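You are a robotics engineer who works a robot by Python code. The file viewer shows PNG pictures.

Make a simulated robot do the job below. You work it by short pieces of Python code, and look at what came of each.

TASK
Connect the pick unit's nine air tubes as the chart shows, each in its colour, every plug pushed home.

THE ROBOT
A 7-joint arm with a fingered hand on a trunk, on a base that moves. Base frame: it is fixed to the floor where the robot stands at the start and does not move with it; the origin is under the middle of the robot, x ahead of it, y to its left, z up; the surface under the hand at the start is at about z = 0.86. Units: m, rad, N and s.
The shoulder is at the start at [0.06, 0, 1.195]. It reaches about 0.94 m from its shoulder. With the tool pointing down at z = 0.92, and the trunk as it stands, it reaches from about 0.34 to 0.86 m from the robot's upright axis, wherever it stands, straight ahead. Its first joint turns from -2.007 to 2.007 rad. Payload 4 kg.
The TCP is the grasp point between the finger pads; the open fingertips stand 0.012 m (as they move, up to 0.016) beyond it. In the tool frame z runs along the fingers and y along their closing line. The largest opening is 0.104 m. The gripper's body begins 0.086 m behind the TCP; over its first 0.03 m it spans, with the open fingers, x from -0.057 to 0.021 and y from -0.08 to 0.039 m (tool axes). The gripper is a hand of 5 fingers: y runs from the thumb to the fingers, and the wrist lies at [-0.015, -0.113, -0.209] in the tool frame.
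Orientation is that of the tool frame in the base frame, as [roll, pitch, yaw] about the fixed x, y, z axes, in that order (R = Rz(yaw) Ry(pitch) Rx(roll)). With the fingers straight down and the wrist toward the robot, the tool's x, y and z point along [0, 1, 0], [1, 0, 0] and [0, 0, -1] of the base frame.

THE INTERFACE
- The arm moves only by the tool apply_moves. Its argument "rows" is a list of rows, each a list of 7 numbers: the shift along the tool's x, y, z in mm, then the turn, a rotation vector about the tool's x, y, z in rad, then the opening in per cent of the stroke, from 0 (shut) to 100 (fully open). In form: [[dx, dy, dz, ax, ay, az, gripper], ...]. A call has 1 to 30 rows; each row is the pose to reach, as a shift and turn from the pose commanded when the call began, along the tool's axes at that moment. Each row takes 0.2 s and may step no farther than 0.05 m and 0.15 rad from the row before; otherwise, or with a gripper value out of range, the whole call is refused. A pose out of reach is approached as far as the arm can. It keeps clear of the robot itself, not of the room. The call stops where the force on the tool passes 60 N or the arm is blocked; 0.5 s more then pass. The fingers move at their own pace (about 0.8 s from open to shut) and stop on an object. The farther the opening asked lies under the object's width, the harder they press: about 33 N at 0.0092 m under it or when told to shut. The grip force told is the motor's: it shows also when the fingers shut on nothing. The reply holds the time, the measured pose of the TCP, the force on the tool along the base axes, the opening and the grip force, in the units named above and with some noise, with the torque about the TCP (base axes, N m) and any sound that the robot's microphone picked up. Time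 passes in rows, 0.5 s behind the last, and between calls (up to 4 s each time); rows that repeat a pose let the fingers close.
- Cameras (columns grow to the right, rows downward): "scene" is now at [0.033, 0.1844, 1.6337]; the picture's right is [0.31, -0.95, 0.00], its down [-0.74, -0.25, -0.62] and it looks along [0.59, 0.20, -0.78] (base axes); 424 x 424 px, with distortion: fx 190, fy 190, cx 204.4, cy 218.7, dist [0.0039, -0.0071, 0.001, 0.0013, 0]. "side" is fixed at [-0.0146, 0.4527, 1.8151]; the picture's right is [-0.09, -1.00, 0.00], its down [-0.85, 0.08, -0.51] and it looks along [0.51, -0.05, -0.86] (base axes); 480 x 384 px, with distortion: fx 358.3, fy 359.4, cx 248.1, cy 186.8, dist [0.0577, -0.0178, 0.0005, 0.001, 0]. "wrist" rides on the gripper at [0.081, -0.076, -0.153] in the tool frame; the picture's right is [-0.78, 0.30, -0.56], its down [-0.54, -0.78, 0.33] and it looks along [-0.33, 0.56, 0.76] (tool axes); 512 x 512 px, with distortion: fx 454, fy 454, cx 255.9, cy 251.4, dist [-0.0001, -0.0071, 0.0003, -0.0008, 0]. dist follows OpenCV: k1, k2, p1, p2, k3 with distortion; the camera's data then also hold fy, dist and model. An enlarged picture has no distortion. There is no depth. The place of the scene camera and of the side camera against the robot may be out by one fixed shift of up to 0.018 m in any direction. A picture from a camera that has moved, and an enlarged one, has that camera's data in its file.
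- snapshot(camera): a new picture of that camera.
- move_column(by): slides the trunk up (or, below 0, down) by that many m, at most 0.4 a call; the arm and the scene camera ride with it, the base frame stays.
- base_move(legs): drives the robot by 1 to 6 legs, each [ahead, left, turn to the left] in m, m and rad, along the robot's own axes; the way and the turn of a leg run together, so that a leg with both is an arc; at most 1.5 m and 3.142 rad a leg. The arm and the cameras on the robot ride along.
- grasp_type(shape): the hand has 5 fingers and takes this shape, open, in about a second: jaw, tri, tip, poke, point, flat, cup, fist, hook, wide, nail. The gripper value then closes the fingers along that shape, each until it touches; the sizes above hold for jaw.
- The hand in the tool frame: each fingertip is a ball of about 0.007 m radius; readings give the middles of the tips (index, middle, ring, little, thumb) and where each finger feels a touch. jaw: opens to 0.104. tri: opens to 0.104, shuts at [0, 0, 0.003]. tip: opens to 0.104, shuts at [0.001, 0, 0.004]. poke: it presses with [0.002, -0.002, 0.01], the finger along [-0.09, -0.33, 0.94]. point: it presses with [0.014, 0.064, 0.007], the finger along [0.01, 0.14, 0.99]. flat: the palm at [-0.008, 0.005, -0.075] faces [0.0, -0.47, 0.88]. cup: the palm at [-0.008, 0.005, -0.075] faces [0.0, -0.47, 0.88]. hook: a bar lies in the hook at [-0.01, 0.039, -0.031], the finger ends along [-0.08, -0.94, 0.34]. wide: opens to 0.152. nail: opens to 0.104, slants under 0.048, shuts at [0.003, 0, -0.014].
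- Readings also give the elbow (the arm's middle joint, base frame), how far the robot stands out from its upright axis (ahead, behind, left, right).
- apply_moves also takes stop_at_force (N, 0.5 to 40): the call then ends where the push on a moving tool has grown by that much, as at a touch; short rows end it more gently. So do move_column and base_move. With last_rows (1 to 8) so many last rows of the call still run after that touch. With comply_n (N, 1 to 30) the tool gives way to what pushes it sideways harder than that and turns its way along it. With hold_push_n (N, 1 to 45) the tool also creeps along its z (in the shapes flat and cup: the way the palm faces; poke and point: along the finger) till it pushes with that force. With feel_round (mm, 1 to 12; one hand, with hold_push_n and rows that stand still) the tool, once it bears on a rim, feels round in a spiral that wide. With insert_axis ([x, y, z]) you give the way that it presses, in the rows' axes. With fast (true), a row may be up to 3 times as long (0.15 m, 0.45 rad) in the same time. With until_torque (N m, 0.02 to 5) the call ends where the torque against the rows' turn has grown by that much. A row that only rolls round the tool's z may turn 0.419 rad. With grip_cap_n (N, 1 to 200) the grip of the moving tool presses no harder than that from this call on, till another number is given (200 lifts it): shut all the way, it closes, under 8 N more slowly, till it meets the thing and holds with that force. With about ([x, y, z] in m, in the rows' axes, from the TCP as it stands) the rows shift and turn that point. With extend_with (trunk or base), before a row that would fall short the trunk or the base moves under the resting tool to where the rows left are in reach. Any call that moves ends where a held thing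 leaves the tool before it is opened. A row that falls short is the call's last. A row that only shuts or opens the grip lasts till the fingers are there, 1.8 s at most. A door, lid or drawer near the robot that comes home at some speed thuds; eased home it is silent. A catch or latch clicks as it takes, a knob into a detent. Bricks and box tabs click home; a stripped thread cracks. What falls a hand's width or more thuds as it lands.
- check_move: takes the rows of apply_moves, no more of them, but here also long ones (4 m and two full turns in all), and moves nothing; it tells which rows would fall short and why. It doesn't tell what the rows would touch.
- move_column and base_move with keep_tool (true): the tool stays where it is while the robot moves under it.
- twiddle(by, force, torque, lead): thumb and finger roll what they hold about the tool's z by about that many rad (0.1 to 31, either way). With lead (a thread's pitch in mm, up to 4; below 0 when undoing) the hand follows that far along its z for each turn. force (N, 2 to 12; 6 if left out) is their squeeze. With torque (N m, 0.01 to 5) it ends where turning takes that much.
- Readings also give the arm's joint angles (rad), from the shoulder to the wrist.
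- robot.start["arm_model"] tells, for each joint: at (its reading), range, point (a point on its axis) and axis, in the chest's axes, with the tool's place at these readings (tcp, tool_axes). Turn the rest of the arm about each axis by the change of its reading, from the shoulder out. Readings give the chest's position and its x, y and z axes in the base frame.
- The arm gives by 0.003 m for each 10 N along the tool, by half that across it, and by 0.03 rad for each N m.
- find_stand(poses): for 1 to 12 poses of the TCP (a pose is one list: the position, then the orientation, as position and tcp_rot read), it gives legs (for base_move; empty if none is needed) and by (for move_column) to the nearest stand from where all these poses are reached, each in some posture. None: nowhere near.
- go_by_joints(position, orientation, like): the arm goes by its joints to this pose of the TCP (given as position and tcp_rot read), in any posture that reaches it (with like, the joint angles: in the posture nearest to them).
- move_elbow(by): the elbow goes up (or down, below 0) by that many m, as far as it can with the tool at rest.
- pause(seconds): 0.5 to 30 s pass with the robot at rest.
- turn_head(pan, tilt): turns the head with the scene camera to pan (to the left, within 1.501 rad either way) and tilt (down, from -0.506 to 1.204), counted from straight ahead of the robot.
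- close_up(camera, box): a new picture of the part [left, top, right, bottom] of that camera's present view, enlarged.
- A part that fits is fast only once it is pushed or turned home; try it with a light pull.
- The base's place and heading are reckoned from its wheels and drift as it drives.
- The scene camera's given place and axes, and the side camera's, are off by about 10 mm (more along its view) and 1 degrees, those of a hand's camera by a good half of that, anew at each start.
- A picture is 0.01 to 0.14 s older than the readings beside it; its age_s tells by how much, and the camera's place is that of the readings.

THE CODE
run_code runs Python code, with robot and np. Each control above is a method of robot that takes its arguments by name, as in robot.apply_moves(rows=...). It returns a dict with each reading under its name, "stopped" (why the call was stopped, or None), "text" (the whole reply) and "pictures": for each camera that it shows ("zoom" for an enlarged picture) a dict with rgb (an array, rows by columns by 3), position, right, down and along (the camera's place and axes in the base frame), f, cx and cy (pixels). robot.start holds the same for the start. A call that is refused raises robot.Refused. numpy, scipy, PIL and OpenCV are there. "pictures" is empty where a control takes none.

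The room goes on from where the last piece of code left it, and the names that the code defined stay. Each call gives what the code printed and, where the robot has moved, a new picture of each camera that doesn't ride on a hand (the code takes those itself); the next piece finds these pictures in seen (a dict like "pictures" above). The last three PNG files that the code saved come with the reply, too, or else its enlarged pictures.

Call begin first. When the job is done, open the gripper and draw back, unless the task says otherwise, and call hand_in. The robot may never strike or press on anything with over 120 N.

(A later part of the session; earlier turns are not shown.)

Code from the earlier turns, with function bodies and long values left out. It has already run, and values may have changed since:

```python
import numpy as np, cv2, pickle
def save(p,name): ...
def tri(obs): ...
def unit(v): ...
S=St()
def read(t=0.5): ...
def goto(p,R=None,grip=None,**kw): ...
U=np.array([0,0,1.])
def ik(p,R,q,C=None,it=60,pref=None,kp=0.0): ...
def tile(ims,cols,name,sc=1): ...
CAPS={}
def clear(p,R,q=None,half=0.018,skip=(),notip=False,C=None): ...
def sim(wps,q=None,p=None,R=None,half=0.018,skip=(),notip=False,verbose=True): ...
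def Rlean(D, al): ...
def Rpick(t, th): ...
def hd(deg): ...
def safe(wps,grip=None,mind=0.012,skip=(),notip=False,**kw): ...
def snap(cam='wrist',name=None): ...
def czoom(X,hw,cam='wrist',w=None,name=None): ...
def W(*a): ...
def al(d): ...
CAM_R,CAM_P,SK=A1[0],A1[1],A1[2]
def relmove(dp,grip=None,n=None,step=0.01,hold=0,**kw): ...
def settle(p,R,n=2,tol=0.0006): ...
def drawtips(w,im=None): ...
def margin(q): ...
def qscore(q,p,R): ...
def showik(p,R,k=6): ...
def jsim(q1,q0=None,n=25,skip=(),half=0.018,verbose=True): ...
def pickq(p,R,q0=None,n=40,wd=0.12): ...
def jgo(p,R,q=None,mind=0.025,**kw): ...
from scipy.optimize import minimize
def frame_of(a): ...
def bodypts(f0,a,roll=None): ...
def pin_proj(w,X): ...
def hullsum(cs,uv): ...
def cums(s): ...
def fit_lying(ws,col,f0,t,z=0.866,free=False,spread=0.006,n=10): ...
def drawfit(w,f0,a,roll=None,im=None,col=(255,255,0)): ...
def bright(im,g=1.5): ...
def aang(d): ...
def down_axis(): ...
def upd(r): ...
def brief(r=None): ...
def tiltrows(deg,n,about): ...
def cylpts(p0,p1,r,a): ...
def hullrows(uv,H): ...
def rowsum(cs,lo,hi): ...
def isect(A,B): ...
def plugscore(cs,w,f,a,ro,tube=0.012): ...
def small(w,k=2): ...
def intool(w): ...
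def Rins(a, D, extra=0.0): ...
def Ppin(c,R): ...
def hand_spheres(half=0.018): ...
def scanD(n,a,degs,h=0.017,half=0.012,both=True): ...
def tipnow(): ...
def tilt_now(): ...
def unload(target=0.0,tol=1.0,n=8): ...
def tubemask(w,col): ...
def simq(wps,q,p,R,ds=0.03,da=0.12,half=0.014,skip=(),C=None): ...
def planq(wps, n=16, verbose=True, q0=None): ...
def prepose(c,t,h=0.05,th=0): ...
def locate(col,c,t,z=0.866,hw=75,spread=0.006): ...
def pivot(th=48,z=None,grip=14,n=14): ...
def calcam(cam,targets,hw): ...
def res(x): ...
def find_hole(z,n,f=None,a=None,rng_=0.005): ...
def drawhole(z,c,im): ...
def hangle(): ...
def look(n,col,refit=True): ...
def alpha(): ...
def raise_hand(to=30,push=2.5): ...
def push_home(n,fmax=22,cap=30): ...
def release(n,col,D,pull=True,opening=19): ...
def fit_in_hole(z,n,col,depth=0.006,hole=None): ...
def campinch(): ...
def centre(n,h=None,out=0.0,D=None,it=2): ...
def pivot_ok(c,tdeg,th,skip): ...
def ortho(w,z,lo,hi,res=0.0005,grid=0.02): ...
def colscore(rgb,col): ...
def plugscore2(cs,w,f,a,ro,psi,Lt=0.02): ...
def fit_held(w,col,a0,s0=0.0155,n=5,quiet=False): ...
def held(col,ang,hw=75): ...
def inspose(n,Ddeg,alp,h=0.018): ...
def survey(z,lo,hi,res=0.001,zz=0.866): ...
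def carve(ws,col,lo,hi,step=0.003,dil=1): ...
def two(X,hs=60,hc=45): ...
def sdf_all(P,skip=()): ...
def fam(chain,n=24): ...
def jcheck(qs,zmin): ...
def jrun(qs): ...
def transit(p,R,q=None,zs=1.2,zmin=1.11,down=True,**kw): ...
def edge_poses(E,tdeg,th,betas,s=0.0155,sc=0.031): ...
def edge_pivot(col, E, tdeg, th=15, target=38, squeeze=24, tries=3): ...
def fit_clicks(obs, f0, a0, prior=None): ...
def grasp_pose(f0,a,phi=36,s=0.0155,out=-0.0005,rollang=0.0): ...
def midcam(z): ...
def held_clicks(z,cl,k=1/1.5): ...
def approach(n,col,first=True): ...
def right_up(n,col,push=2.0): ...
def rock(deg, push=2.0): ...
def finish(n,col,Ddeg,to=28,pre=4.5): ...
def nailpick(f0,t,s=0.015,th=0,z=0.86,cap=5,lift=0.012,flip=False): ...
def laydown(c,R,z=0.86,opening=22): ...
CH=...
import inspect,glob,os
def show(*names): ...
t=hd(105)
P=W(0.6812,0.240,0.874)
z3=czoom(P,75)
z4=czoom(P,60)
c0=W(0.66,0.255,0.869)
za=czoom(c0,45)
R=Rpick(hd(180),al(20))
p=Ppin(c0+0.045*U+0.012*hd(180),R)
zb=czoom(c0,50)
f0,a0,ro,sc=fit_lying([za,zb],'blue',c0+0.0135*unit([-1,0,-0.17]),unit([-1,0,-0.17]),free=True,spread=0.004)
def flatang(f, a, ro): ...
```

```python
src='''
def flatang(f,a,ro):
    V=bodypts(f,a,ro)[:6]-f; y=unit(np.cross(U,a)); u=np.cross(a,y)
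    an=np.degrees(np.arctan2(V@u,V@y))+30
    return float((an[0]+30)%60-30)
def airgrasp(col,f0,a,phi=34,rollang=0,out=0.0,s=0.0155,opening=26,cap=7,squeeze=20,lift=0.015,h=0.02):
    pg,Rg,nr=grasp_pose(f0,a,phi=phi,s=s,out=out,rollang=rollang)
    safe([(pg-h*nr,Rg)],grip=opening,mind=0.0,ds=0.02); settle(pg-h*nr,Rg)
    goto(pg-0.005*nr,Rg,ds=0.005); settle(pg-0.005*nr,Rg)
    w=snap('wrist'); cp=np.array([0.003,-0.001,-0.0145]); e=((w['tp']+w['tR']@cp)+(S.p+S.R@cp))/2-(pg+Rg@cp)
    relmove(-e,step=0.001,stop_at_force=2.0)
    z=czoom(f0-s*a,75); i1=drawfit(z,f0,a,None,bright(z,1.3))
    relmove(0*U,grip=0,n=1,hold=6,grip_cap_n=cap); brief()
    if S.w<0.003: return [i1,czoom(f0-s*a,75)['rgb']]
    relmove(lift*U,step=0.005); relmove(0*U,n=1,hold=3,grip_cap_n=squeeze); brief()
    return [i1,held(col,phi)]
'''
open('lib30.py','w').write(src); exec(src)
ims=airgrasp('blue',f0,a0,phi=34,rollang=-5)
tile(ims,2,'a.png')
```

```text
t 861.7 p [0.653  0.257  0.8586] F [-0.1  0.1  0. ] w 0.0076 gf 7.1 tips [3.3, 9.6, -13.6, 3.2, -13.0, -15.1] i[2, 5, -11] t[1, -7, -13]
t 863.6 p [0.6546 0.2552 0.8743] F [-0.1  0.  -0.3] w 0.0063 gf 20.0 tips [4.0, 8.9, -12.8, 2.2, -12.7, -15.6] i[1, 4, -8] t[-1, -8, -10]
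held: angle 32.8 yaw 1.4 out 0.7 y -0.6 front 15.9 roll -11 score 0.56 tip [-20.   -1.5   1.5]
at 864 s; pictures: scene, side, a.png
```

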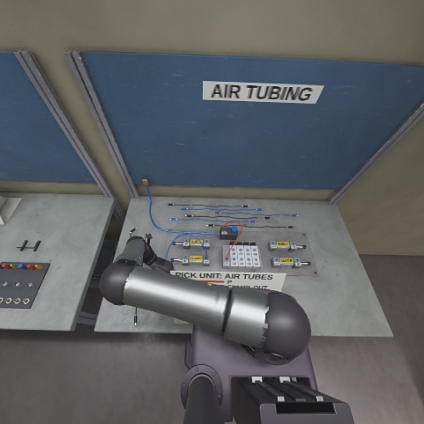

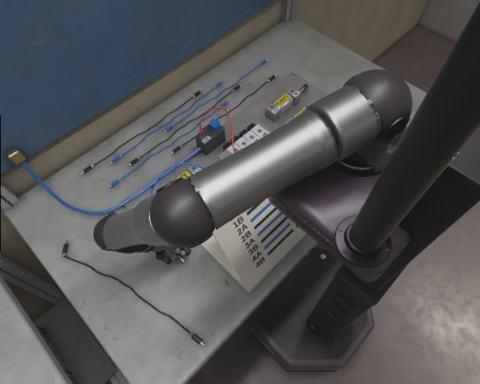

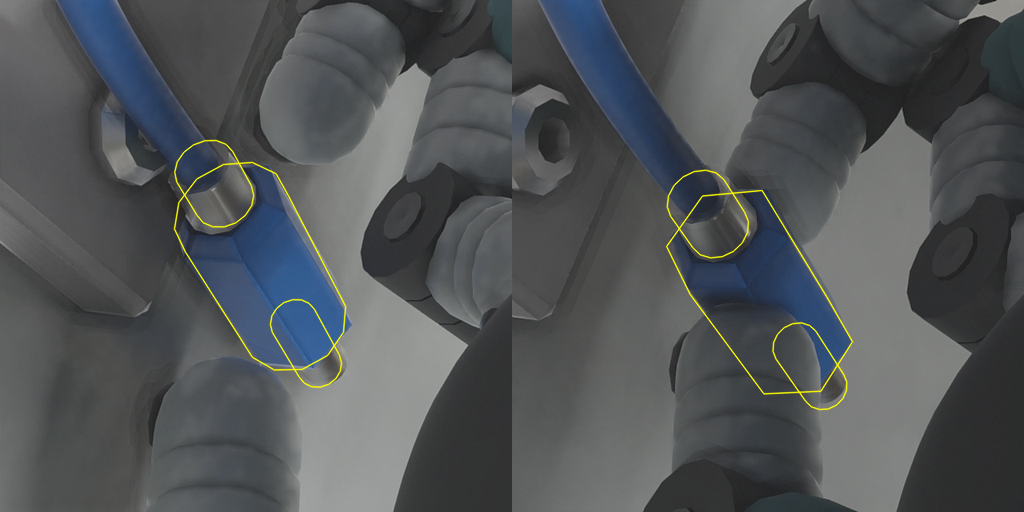

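```python
S.hf0,S.ha0=S.hf.copy(),S.ha.copy()
p1,R1=inspose('1A',-45,45)
print(p1,SK['1A'])
wps=[(W(0.65,0.29,0.95),Rpick(hd(170),al(10)))]+CH[4:7]+[(W(0.76,-0.12,1.03),R1)]
sim(wps,half=0.011)
safe(wps[:3],mind=0.002,stop_at_force=3,ds=0.03); brief()
im=held('blue',33); tile([im,snap('wrist')],2,'a.png')
```

```text
[ 0.7241 -0.0732  0.9472] [ 0.7323 -0.0835  0.914 ]
sim err 0.0000 margin 0.21 q [-0.08  1.48 -0.84  1.63 -1.55 -1.8   1.11] [(0.0285, 'plate', 'tip'), (0.0294, 'chart', 'palm'), (0.0334, 'table', 'tip'), (0.0349, 'carriage', 'upper')]
t 880.5 p [0.8016 0.1426 1.1486] F [0.6 0.  0.2] w 0.0044 gf 19.8 tips [3.4, 7.5, -13.1, 2.2, -12.7, -15.6] i[2, 4, -10] t[2, -8, -12]
held: angle 30.8 yaw 0.9 out 0.2 y -0.2 front 15.3 roll -12 score 0.66 tip [-20.6  -2.1  -0.1]
at 880 s; pictures: scene, side, a.png
```

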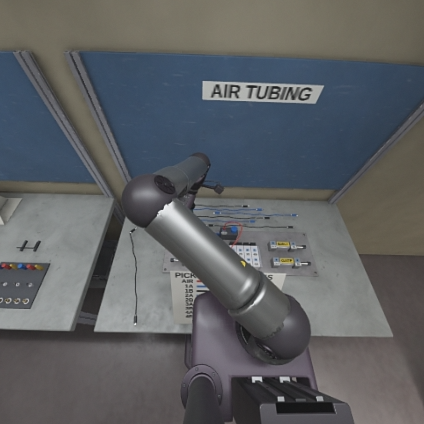

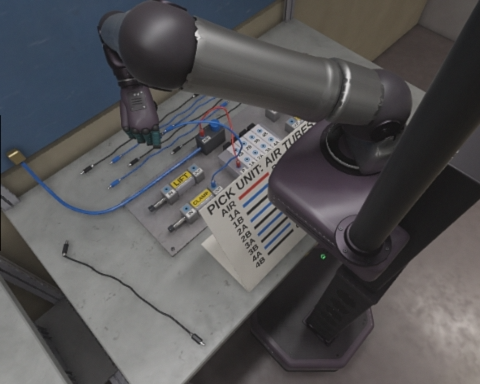

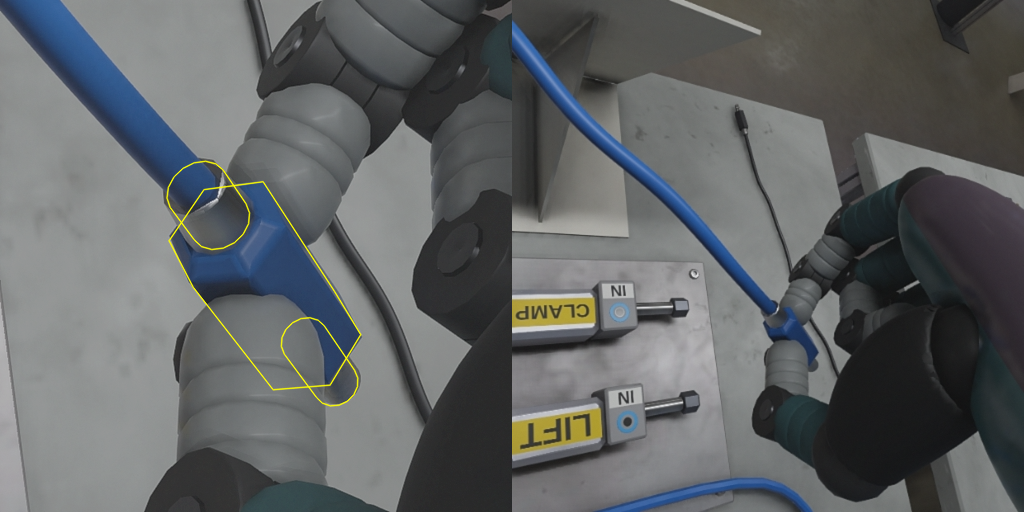

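```python
safe(wps[3:],mind=0.002,stop_at_force=3,ds=0.03); brief()
im=held('blue',31); tile([im,snap('wrist')],2,'a.png')
tile(two(W(0.76,-0.06,0.98),70,50),2,'b.png')
```

```text
t 894.7 p [ 0.7597 -0.1237  1.0321] F [ 0.2 -0.6 -0.1] w 0.0053 gf 19.6 tips [4.8, 8.1, -13.7, 4.0, -12.5, -15.4] i[4, 4, -14] t[3, -8, -14]
held: angle 33.2 yaw -1.6 out 0.6 y -0.4 front 16.1 roll -8 score 0.59 tip [-18.7  -3.1   1.3]
at 895 s; pictures: scene, side, a.png, b.png
```

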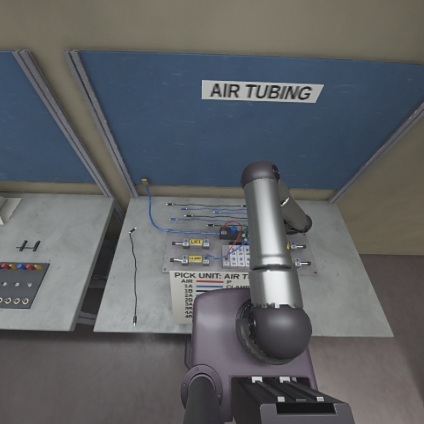

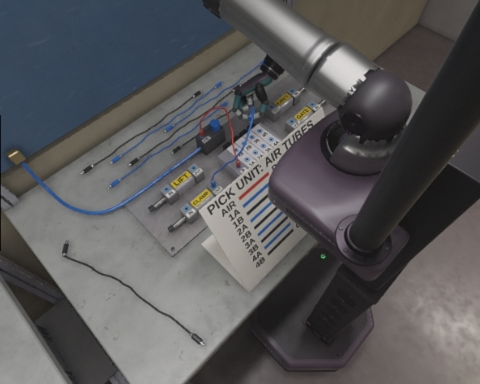

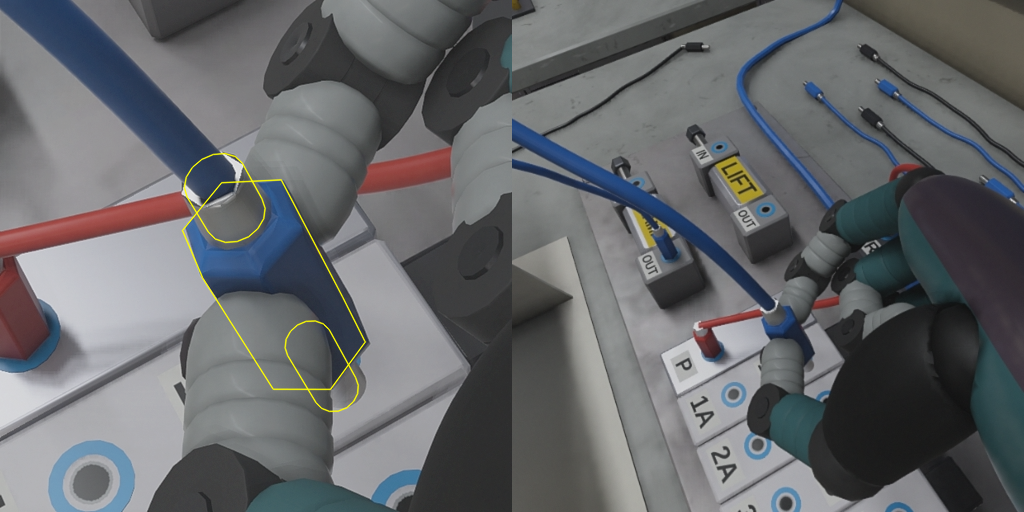

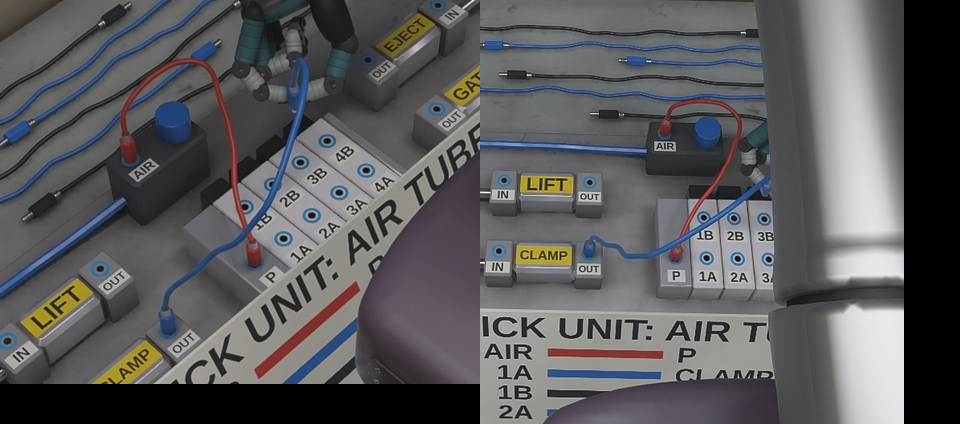

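```python
S.hf=(S.hf+S.hf0)/2; S.ha=unit(S.ha+S.ha0)
p1,R1=inspose('1A',-45,47)
wps=[(p1+0.03*U+0.02*hd(-60),R1),(p1,R1)]
sim(wps,half=0.011)
safe(wps,mind=-0.003,stop_at_force=3,ds=0.01); brief()
S.hoff=np.zeros(3); d,im=look('1A','blue',False)
save(cv2.resize(im,(768,768),interpolation=cv2.INTER_CUBIC),'a.png')
```

```text
sim err 0.0000 margin 0.31 q [-0.04  1.58 -0.61  1.63 -1.52 -1.61  1.02] [(0.0131, 'plugP', 'tip'), (0.0236, 'manif', 'knuckle'), (0.0352, 'carriage', 'upper'), (0.0355, 'solen', 'knuckle')]
t 899.5 p [ 0.724  -0.0692  0.944 ] F [-0.1  0.9  0.6] w 0.0052 gf 19.5 tips [4.8, 8.1, -13.7, 4.0, -12.5, -15.4] i[4, 4, -13] t[4, -8, -14]
  hole off [ 1.1 -1.1] score 0.59 tip->hole [  2.4  -2.6 -14.8] tilt [ 6.5 -7.5]
at 900 s; pictures: scene, side, a.png
```

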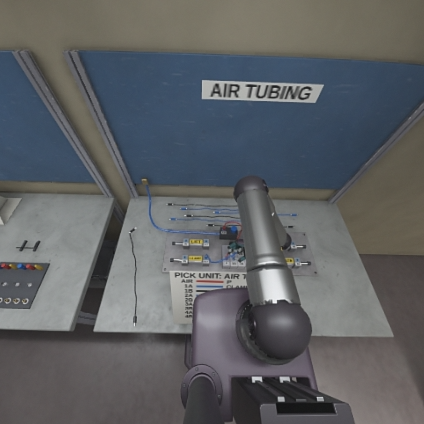

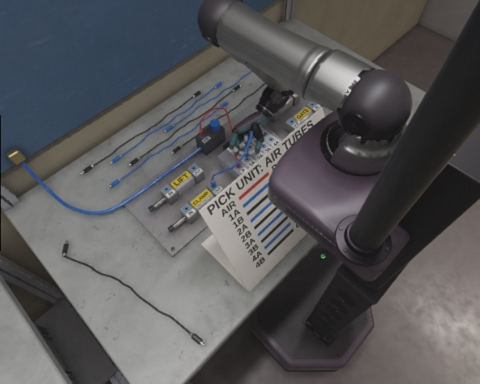

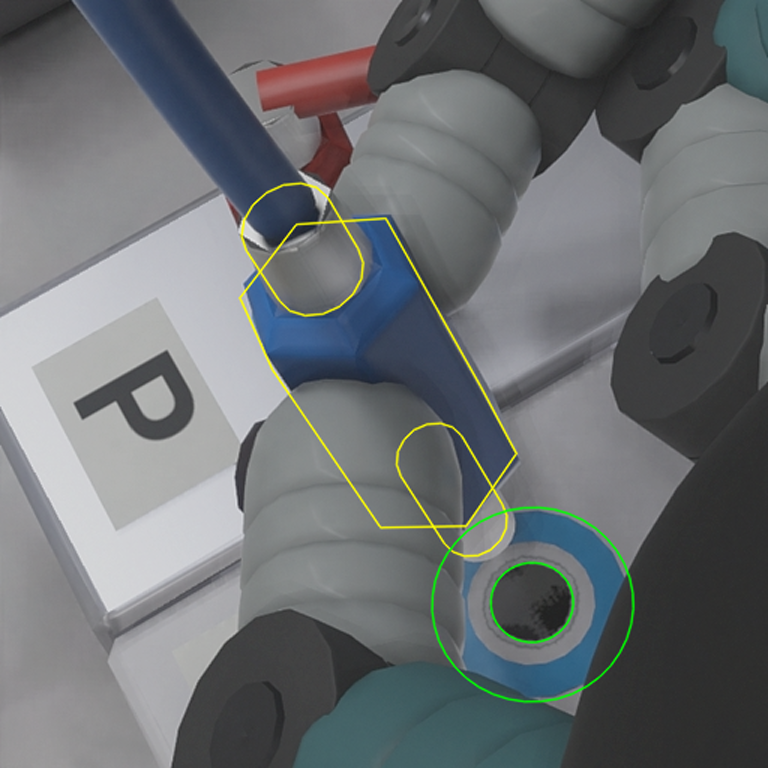

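```python
S.hf=S.hf+CAM_R[:,0]*0.0004+CAM_R[:,1]*0.0002
d,ims=approach('1A','blue'); tile(ims,2,'a.png')
```

```text
hole off [ 0.7 -0.8] score 0.58 tip->hole [  1.7  -1.9 -14.6] tilt [ 6.5 -7.5]
  hole off [0.2 1.3] score 0.66 tip->hole [ 1.6 -0.1 -9.2] tilt [ 6.5 -7.5]
  hole off [-0.4  0.9] score 0.50 tip->hole [ 0.   0.8 -3.1] tilt [ 6.5 -7.5]
STOPPED stopped in row 6: touch
t 903.5 p [ 0.7263 -0.0741  0.9286] F [-0.2  1.1  0.2] w 0.0049 gf 19.4 tips [4.0, 7.7, -13.1, 3.9, -12.4, -14.6] i[2, 4, -12] t[3, -9, -13]
  hole off [ 0.8 -0.2] score 0.50 tip->hole [-0.   0.4  1.1] tilt [ 6.5 -7.5]
at 904 s; pictures: scene, side, a.png
```

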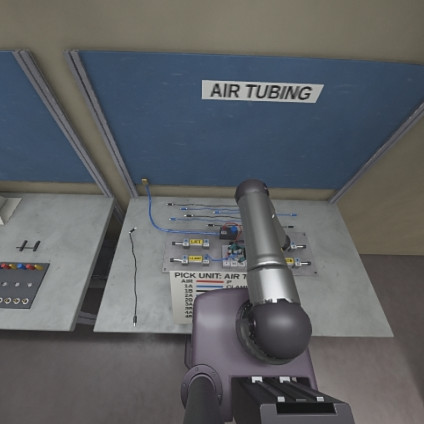

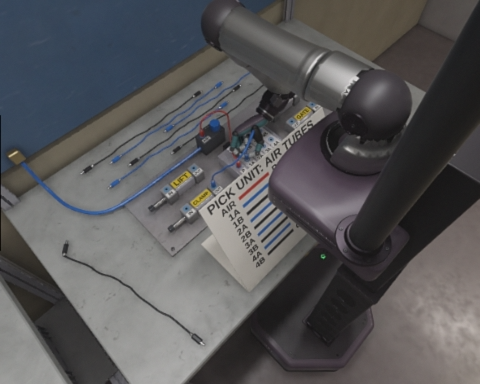

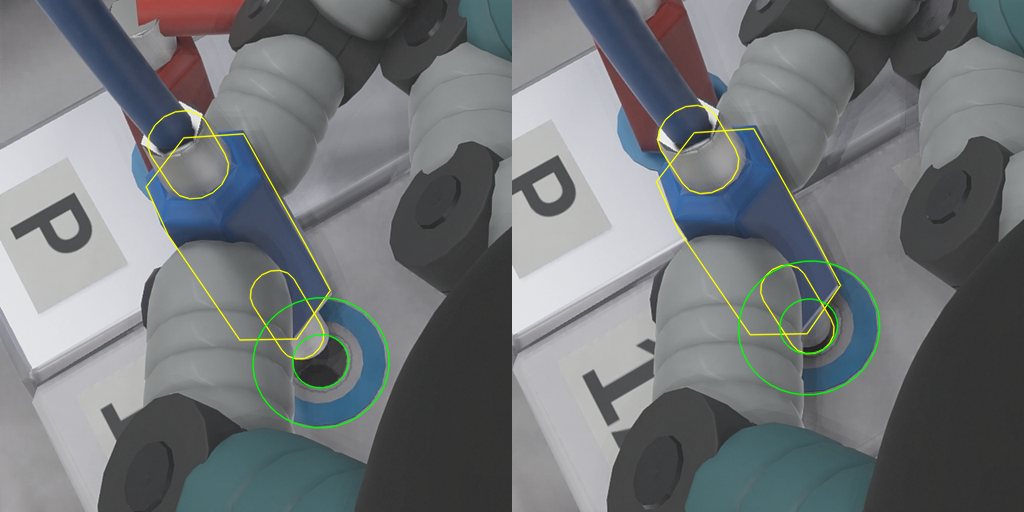

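```python
relmove(-0.006*U,step=0.001,stop_at_force=3); brief(); d,i1=look('1A','blue',False)
relmove(0*U,n=1,hold=1,grip_cap_n=8)
d,i2=right_up('1A','blue')
tile([i1,i2],2,'a.png')
```

```text
STOPPED stopped in row 3: touch
t 904.8 p [ 0.7264 -0.0744  0.9281] F [ 0.8  0.4 -0.8] w 0.0049 gf 20.1 tips [4.0, 7.7, -13.1, 3.9, -12.4, -14.6] i[3, 5, -13] t[3, -8, -13]
  hole off [-0.6  1.8] score 0.47 tip->hole [-0.2  1.   1.3] tilt [ 6.5 -7.5]
t 907.7 p [ 0.7282 -0.0755  0.9273] F [-1.3  0.5  2.8] w 0.0045 gf 8.2 tips [5.1, 9.1, -12.8, 3.9, -12.4, -14.6] i[4, 4, -13] t[3, -8, -14]
STOPPED stopped in row 6: touch
t 909.5 p [ 0.7295 -0.0749  0.925 ] F [-1.4 -0.8  0.6] w 0.0048 gf 8.5 tips [3.2, 8.4, -12.9, 3.9, -12.4, -14.6] i[2, 4, -11] t[2, -8, -12]
  hole off [-0.2 -1.6] score 0.20 tip->hole [-1.1 -0.2  4.7] tilt [ 0.1 -0.1]
at 910 s; pictures: scene, side, a.png
```

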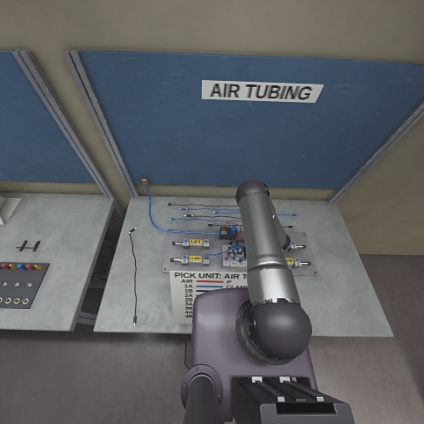

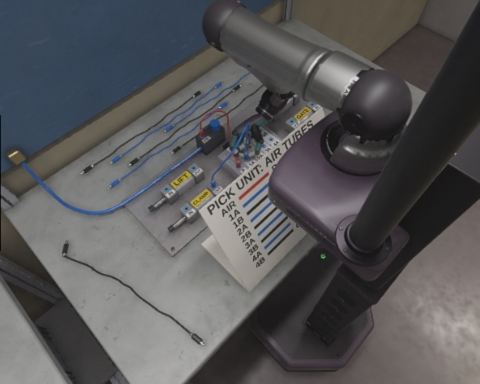

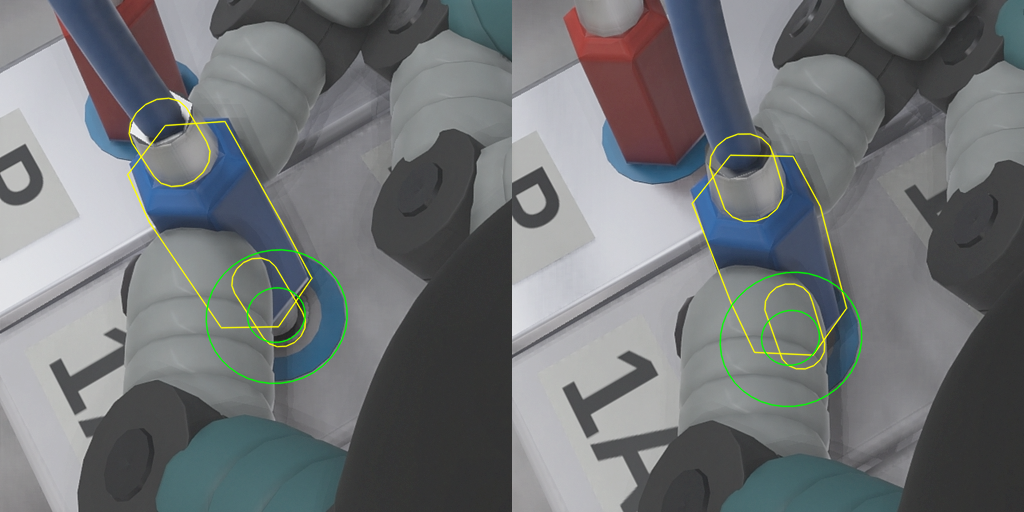

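```python
ok=finish('1A','blue',-45); z=czoom(SK['1A']+0.015*U,60); tile([S.i_open,bright(z,1.4)],2,'a.png'); print(ok)
```

```text
t 910.9 p [ 0.7295 -0.0749  0.9248] F [-0.2  1.   4.6] w 0.0048 gf 7.7 tips [3.2, 8.4, -12.9, 1.9, -12.6, -15.0] i[2, 4, -12] t[2, -8, -13]
height 22.2
centre: last corr [-0.2 -0.6  0.7]
t 919.0 p [ 0.7315 -0.0808  0.9229] F [0.9 0.1 0.1] w 0.0077 gf 6.4 tips [4.0, 9.7, -12.5, 3.0, -13.0, -14.5] i[2, 5, -11] t[3, -7, -15]
>> heard: snap
push [(22.3, 5.7), (21.3, 7.9), (21.1, 10.3), (15.9, 8.0), (16.6, 6.3), (16.3, 9.8), (14.4, 10.8), (12.7, 13.1), (10.6, 16.5)] snap
t 928.6 p [ 0.7323 -0.0793  0.9095] F [ 0.2  0.4 16.5] w 0.006 gf 25.9 tips [4.1, 6.6, -15.1, 4.5, -12.6, -14.5] i[2, 3, -11] t[1, -10, -6]
True
at 929 s; pictures: scene, side, a.png
```

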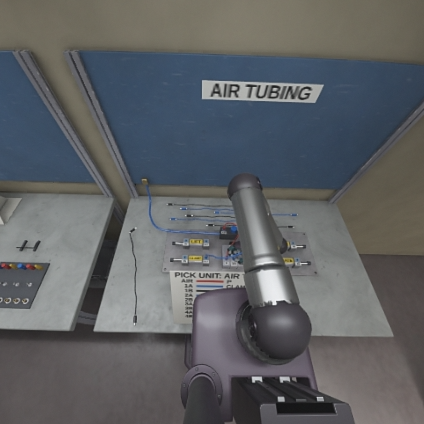

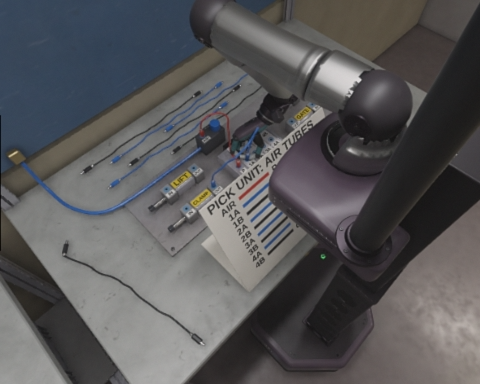

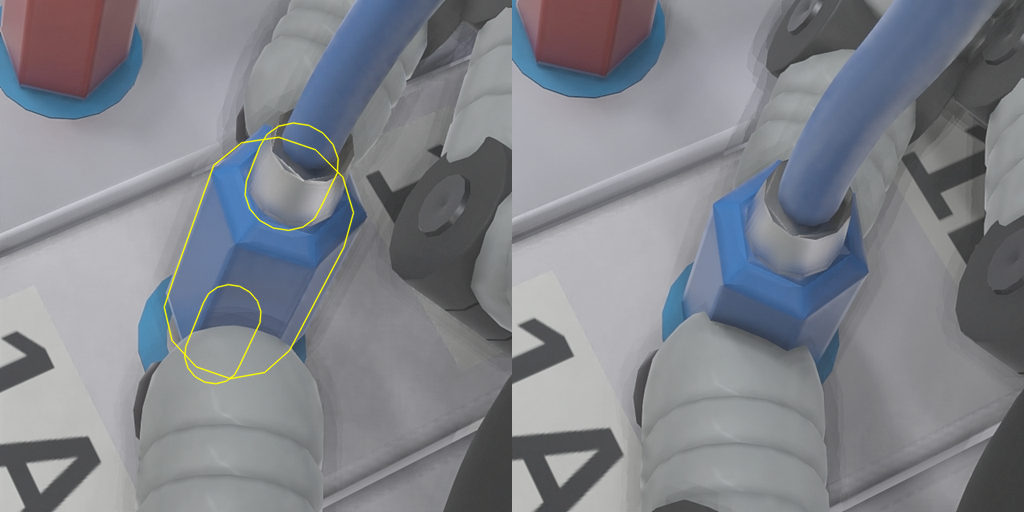

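```python
release('1A','blue',hd(-45)); brief()
safe([(S.p+0.05*U+0.03*hd(-60),S.R)],mind=-0.002)
z=czoom(SK['1A']+0.015*U,70); tile([bright(z,1.3),snap('wrist')],2,'a.png')
tile(two(W(0.76,-0.02,0.98),70,50),2,'b.png')
```

```text
pull -3.1 N, rose -0.6 mm
t 942.1 p [ 0.7601 -0.1062  0.9891] F [ 0.3 -0.8 -0.3] w 0.02 gf 0.1 tips [2.6, 18.0, -13.7, 1.8, -17.6, -16.0]
at 943 s; pictures: scene, side, a.png, b.png
```

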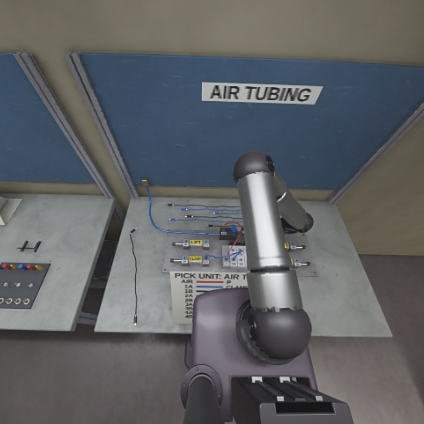

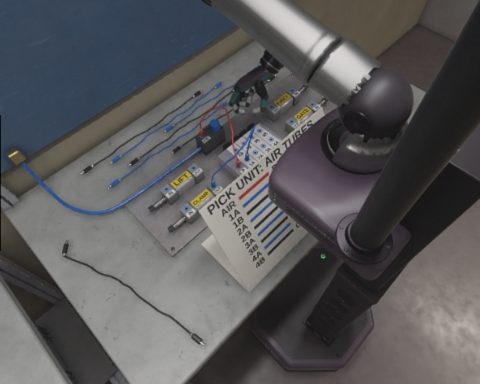

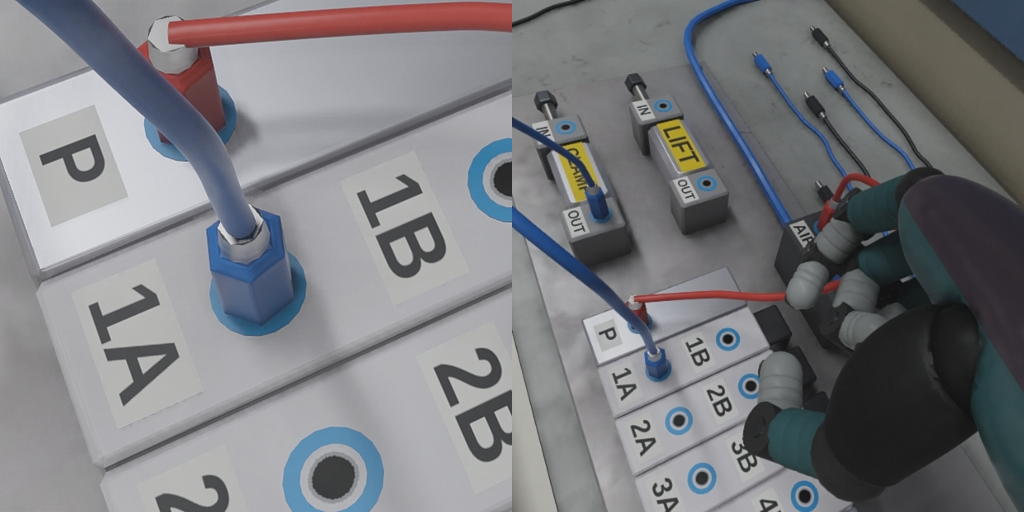

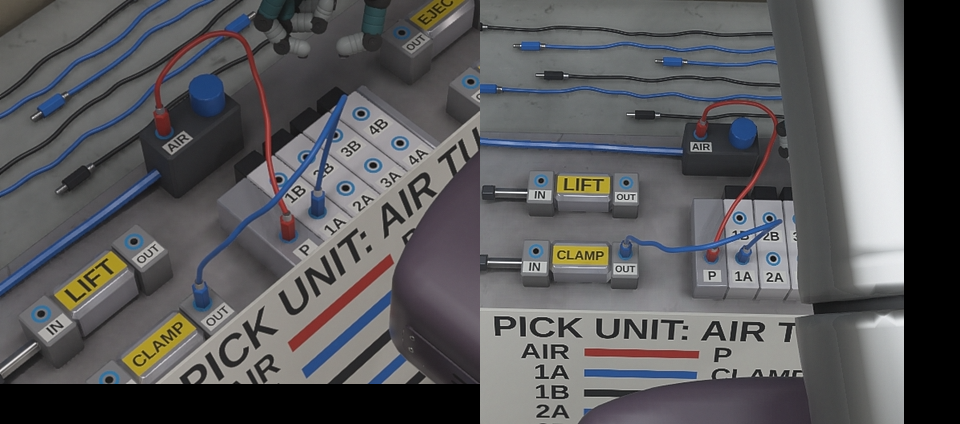

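```python
CAPS['blue1']=[(W(0.732,-0.0835,0.95),W(0.73,-0.08,1.08),0.003),(W(0.73,-0.08,1.08),W(0.72,0.0,1.08),0.003),(W(0.72,0.0,1.08),W(0.736,0.052,0.95),0.003)]
ss=two(W(0.73,-0.02,1.02),70,50)
a=snap('side'); b=snap('scene')
tile(ss,2,'b.png')
c=W(0.478,0.361,0.866); t=hd(184)
RAMP_FL=(W(0.6468,0.2561,0.8662),unit([-0.976,0.0,-0.217]))
pg,Rg,_=grasp_pose(*RAMP_FL,phi=34)
S.hf0=S.hf0; S.hf,S.ha=S.hf0.copy(),S.ha0.copy()
for D in (120,90,60,35):
    ch=[prepose(c,t),(Ppin(c,Rpick(t,0)),Rpick(t,0)),(W(0.55,0.33,0.95),Rpick(hd(180),0)),(Ppin(W(0.66,0.256,0.87),Rpick(hd(180),0)),Rpick(hd(180),0)),(pg,Rg),(W(0.68,0.27,0.98),Rpick(hd(150),0)),(W(0.737,0.19,1.0),Rlean(hd(D),al(30))),inspose('CLAMP_IN',D,47,0.0)]
    print(D); q=planq(ch); print(clear(*ch[-1],None,0.011)[:4])
```

```text
120
plan q [-1.21  1.67  0.69  0.97  2.31 -1.42  0.27] -> [-0.75  1.65  0.3   0.94  2.51 -1.61  0.99] margin 0.29 clear 0.066 s6 1.26
[(0.012, 'CLAMP_IN', 'knuckle'), (0.0201, 'CLAMP', 'tip'), (0.0202, 'rodC', 'knuckle'), (0.0347, 'chart', 'palm')]
90
plan q [-1.12  1.75  0.9   0.97  2.07 -1.52  0.34] -> [-0.51  1.78  0.6   0.73  2.52 -1.78  1.27] margin 0.23 clear 0.054 s6 1.39
[(0.0179, 'rodC', 'knuckle'), (0.018, 'CLAMP_IN', 'knuckle'), (0.0201, 'CLAMP', 'tip'), (0.0332, 'LIFT_IN', 'thumb')]
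60
plan q [-1.83  1.63 -0.57  0.97 -2.55 -1.35 -0.35] -> [-0.85  1.82 -0.76  0.72 -2.1  -1.86  1.04] margin 0.15 clear 0.080 s6 1.12
[(0.0162, 'CLAMP_IN', 'knuckle'), (0.0179, 'rodC', 'knuckle'), (0.02, 'CLAMP', 'tip'), (0.0367, 'LIFT_IN', 'thumb')]
35
plan q [-1.83  1.63 -0.57  0.97 -2.55 -1.35 -0.35] -> [-0.75  1.76 -0.69  0.88 -1.92 -1.77  1.19] margin 0.15 clear 0.080 s6 1.12
[(0.0146, 'CLAMP_IN', 'knuckle'), (0.02, 'CLAMP', 'tip'), (0.0222, 'LIFT_IN', 'knuckle'), (0.0243, 'rodC', 'knuckle')]
at 943 s; pictures: b.png
```

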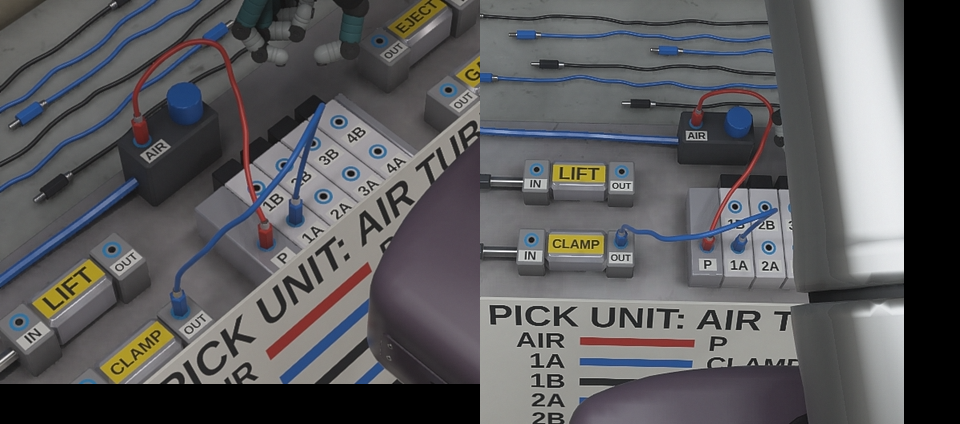

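```python
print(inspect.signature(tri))
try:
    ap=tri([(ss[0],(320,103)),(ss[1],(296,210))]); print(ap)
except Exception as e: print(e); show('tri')
D=105
ch=[prepose(c,t),(Ppin(c,Rpick(t,0)),Rpick(t,0)),(W(0.55,0.33,0.95),Rpick(hd(180),0)),(Ppin(W(0.66,0.256,0.87),Rpick(hd(180),0)),Rpick(hd(180),0)),(pg,Rg),(W(0.68,0.27,0.98),Rpick(hd(150),0)),(W(0.737,0.19,1.0),Rlean(hd(D),al(30))),inspose('CLAMP_IN',D,47,0.0)]
qk=planq(ch)
```

```text
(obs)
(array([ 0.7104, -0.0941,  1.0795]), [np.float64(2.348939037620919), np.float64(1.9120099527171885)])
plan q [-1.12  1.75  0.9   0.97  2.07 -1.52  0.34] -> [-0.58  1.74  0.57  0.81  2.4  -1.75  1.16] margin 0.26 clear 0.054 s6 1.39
at 943 s; pictures: none, as the robot has not moved
```

```python
CAPS['blue1']=[(W(0.732,-0.0835,0.95),W(0.711,-0.094,1.08),0.003),(W(0.711,-0.094,1.08),W(0.70,-0.02,1.05),0.003),(W(0.70,-0.02,1.05),W(0.736,0.052,0.95),0.003)]
p,R=prepose(c,t)
relmove(0*U,grip=26,n=1)
safe([(W(0.80,-0.17,1.2),S.R)],mind=0.0)
transit(p,R,qk,zs=1.2,zmin=1.12,mind=0.005); brief(); print(np.round(S.q,2))
f0,t,sc,im=locate('black',c,t); tile([im,snap('wrist')],2,'a.png')
```

```text
t 958.1 p [0.4605 0.3628 0.8887] F [-0.3 -0.4 -0.4] w 0.0265 gf 0.0 tips [3.5, 21.5, -13.8, 2.1, -21.2, -15.0] 
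[-1.12  1.74  0.9   0.98  2.08 -1.51  0.35]
lying [0.4529 0.3594 0.866 ] az -177.4 roll 28 score 0.92
at 959 s; pictures: scene, side, a.png
```

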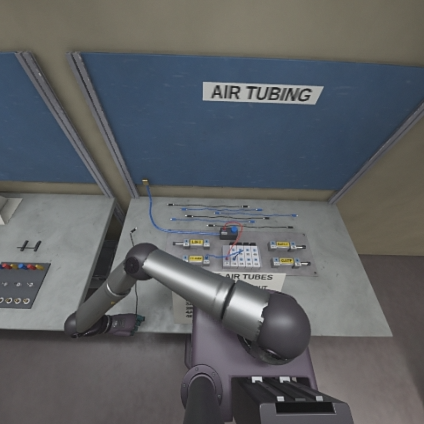

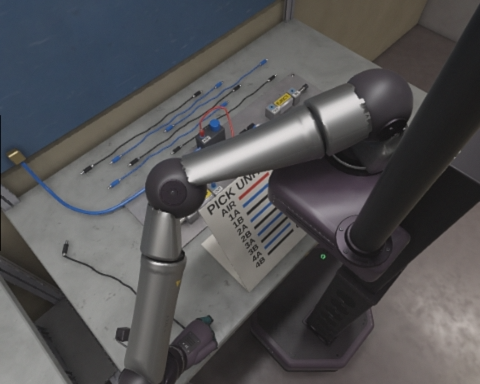

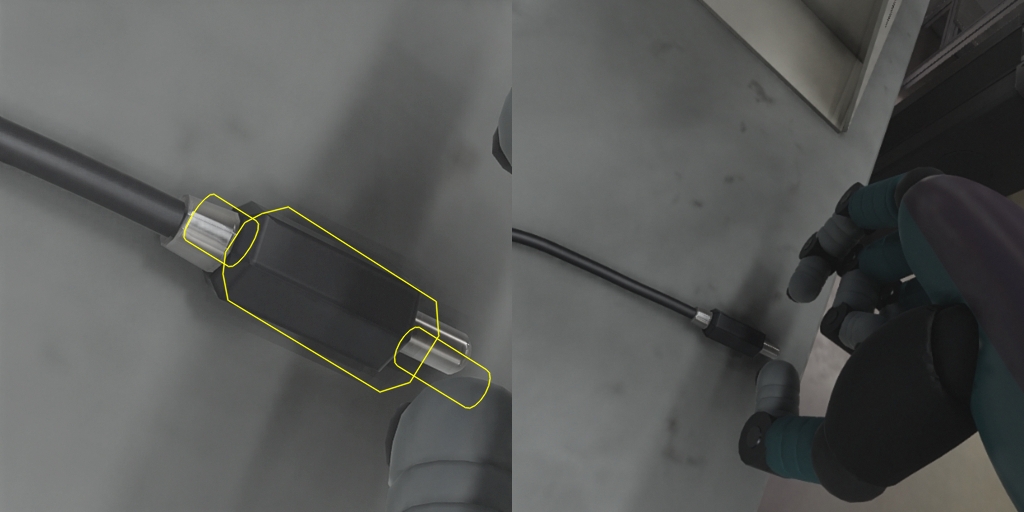

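```python
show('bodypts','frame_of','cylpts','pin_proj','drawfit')
src='''
def gradim(rgb,sig,col):
    im=np.log(rgb.astype(np.float32)+12); im=cv2.GaussianBlur(im,(0,0),sig)
    v=im.mean(2); c=im[...,2]-im[...,0]
    k=sig*2.5/8
    return np.stack([cv2.Sobel(v,cv2.CV_32F,1,0)*k,cv2.Sobel(v,cv2.CV_32F,0,1)*k,cv2.Sobel(c,cv2.CV_32F,1,0)*k,cv2.Sobel(c,cv2.CV_32F,0,1)*k],-1)
def outline(uv,n):
    h=cv2.convexHull(uv.astype(np.float32),clockwise=False)[:,0,:].astype(float); e=np.roll(h,-1,0)-h; l=np.linalg.norm(e,axis=1)+1e-9; cl=np.r_[0,np.cumsum(l)]
    s=(np.arange(n)+0.5)/n*cl[-1]; i=np.searchsorted(cl,s)-1; p=h[i]+e[i]*((s-cl[i])/l[i])[:,None]; nr=np.c_[e[i,1],-e[i,0]]/l[i,None]
    if ((p-h.mean(0))*nr).sum()<0: nr=-nr
    return p,nr,h
def inside(h,p,m=0.0):
    e=np.roll(h,-1,0)-h; l=np.linalg.norm(e,axis=1)+1e-9; nr=np.c_[e[:,1],-e[:,0]]/l[:,None]
    if ((h-h.mean(0))*nr).sum()<0: nr=-nr
    return (p@nr.T-(h*nr).sum(1)).max(1)<m
_an=np.arange(12)*np.pi/6
def rings(a,cs,rs):
    b,c=frame_of(a); u=np.cos(_an)[:,None]*b+np.sin(_an)[:,None]*c
    return np.vstack([cc+u*r for cc,r in zip(cs,rs)])
def samp(G_,p):
    return cv2.remap(G_,p[None,:,0].astype(np.float32),p[None,:,1].astype(np.float32),cv2.INTER_LINEAR,borderValue=0)[0]
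def edgescore(G_,w,col,f,a,ro,occ=None):
    pb,nb,hb=outline(pin_proj(w,bodypts(f,a,ro)),64)
    ps,ns,hs=outline(pin_proj(w,rings(a,[f,f+0.0118*a],[0.0029,0.0029])),28)
    pf,nf,hf=outline(pin_proj(w,rings(a,[f-0.0275*a,f-0.034*a],[0.0041,0.0035])),24)
    away=(f-w['position'])@a>0
    mb=~inside(hf,pb,1.0) if away else ~inside(hs,pb,1.0); ms=~inside(hb,ps,1.5) if away else np.ones(28,bool); mf=np.ones(24,bool) if away else ~inside(hb,pf,1.5)
    P_=np.vstack([pb,ps,pf]); N=np.vstack([nb,ns,nf]); g=samp(G_,P_); gv=(g[:,:2]*N).sum(1); gc=(g[:,2:]*N).sum(1)
    tv=np.abs(g[:,0]*N[:,1]-g[:,1]*N[:,0])
    s=np.tanh((np.abs(gv)-0.6*tv)/0.2)*0.7
    if col=='black': s[:64]=np.tanh((gv[:64]-0.5*tv[:64])/0.2)
    else: s[:64]=np.tanh(-gc[:64]/0.3)*1.0+0.3*s[:64]
    m=np.r_[mb,ms,mf].astype(float)
    if occ is not None: m*=1-samp(occ,P_)
    return (s*m).sum()/90
def fit_edges(ws,col,f0,t,z=None,spread=0.005,saz=0.15,flat=None,n=8,ns=500):
    ws=ws if isinstance(ws,list) else [ws]; free=z is None
    az0=np.arctan2(t[1],t[0]); el0=np.arcsin(t[2]) if free else 0; c0=f0-0.0135*t
    def un(x):
        az=az0+x[2]*0.05; el=el0+(x[5]*0.05 if free else 0); a=np.array([np.cos(az)*np.cos(el),np.sin(az)*np.cos(el),np.sin(el)])
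        c=np.array([c0[0]+x[0]*0.001,c0[1]+x[1]*0.001,(c0[2]+x[4]*0.001) if free else z])
        b,cc=frame_of(a); y=unit(np.cross(U,a)); return c+0.0135*a,a,np.arctan2(y@cc,y@b)+(x[3]*0.2 if free else 0)
    N=6 if free else 3; rng=np.random.default_rng(0); sc=np.array([spread*1000,spread*1000,saz/0.05,1.5,1.5,1.5])
    st=[(rng.normal(0,1,6)*sc)[:N]*(i>0) for i in range(ns)]
    for sig,keep,h in ((7,n,1.5),(3,3,0.7),(1.3,1,0.3)):
        Gs=[gradim(w['rgb'],sig,col) for w in ws]
        def cost(x):
            f,a,ro=un(x); return -np.mean([edgescore(G_,w,col,f,a,ro) for G_,w in zip(Gs,ws)])
        st=sorted(st,key=cost)[:keep]
        if free and sig==3: st=[np.r_[x[:3],x[3]+d,x[4:]] for x in st[:2] for d in (0,1.3,2.6,3.9)]
        rs=sorted((minimize(cost,x,method='Nelder-Mead',options=dict(initial_simplex=np.vstack([x,x+np.eye(N)*h]),xatol=0.03,fatol=5e-4,maxfev=400)) for x in st),key=lambda r:r.fun); st=[r.x for r in rs]
    f,a,ro=un(st[0]); return f,a,ro,-rs[0].fun
def locate(col,c,t,z=0.866,hw=75,spread=0.007):
    read(); b=czoom(c,hw); f0,t,ro,sc=fit_edges(b,col,c+0.0135*t,t,z=z,spread=spread,saz=0.2,ns=900); print('lying',f0,'az %.1f score %.2f'%(np.degrees(np.arctan2(t[1],t[0])),sc))
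    return f0,t,sc,drawfit(b,f0,t,ro,bright(b,1.3))
'''
open('lib31.py','w').write(src); exec(src)
import time; t0=time.time()
f0,t,sc,im=locate('black',c,hd(184)); print(time.time()-t0)
f1,a1,ro1,sc=fit_edges([za,zb],'blue',c0+0.0135*unit([-1,0,-0.17]),unit([-1,0,-0.17])); print(f1,a1,flatang(f1,a1,ro1),sc,time.time()-t0)
tile([im,drawfit(za,f1,a1,ro1,bright(za,1.3)),drawfit(zb,f1,a1,ro1,bright(zb,1.3))],3,'a.png')
```

```text
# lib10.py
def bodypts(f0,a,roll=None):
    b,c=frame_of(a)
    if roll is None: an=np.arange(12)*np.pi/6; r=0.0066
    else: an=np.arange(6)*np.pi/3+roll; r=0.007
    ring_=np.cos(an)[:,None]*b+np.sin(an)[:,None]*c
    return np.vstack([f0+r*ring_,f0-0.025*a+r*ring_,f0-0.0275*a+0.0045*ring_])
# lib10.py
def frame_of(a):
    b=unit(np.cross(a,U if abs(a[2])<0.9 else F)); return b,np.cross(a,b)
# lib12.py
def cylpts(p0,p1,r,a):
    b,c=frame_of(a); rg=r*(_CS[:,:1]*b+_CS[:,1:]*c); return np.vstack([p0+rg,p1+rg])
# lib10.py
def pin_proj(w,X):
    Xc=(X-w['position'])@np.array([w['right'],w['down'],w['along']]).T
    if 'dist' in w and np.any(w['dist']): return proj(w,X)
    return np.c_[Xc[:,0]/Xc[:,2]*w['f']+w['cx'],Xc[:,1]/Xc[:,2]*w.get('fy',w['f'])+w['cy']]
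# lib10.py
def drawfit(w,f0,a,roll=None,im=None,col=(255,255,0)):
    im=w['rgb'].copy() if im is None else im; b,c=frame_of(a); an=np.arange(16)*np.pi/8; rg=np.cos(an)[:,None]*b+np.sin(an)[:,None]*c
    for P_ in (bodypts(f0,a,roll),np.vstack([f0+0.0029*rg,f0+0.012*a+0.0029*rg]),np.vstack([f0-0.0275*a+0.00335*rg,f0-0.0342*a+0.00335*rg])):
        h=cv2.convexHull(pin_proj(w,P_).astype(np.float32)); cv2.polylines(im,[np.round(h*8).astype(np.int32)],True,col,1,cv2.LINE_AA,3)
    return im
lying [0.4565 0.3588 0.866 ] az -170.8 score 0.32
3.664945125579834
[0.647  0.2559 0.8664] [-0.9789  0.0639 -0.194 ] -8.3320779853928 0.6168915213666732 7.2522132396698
at 959 s; pictures: scene, side, a.png
```

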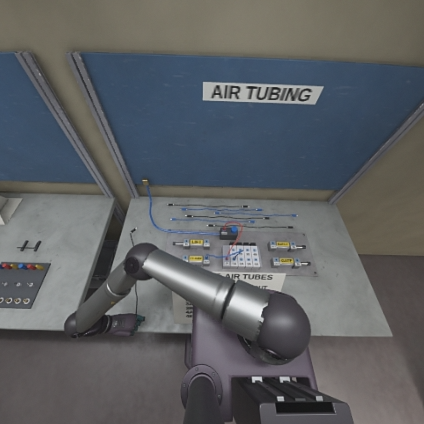

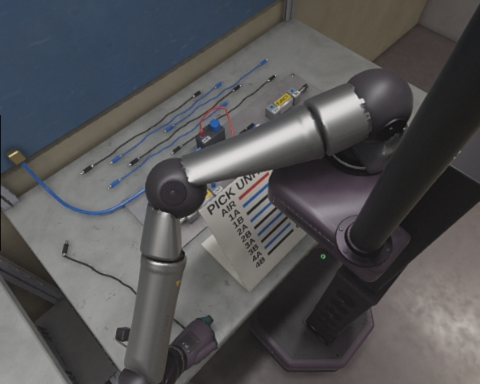

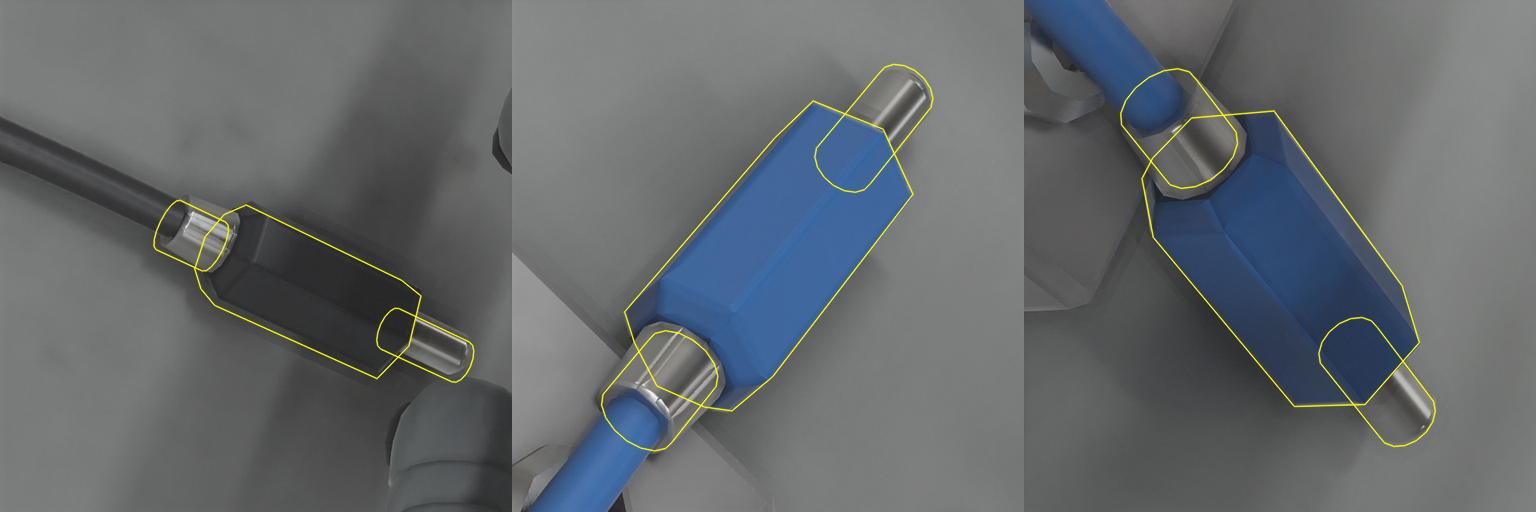

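```python
z1=czoom(f0-0.0135*t,60)
p,R=prepose(f0-0.015*t,t,h=0.036); goto(p,R); read(); z2=czoom(f0-0.0135*t,70)
f1,a1,ro1,sc=fit_edges([z1,z2],'black',f0,t,spread=0.002,saz=0.05); print(f1,a1,flatang(f1,a1,ro1),sc)
tile([drawfit(z1,f1,a1,ro1,bright(z1,1.6)),drawfit(z2,f1,a1,ro1,bright(z2,1.6))],2,'a.png')
```

```text
[0.457  0.3575 0.8651] [-0.9787 -0.1881 -0.0818] 26.830408703791733 0.46908606985702295
at 960 s; pictures: scene, side, a.png
```

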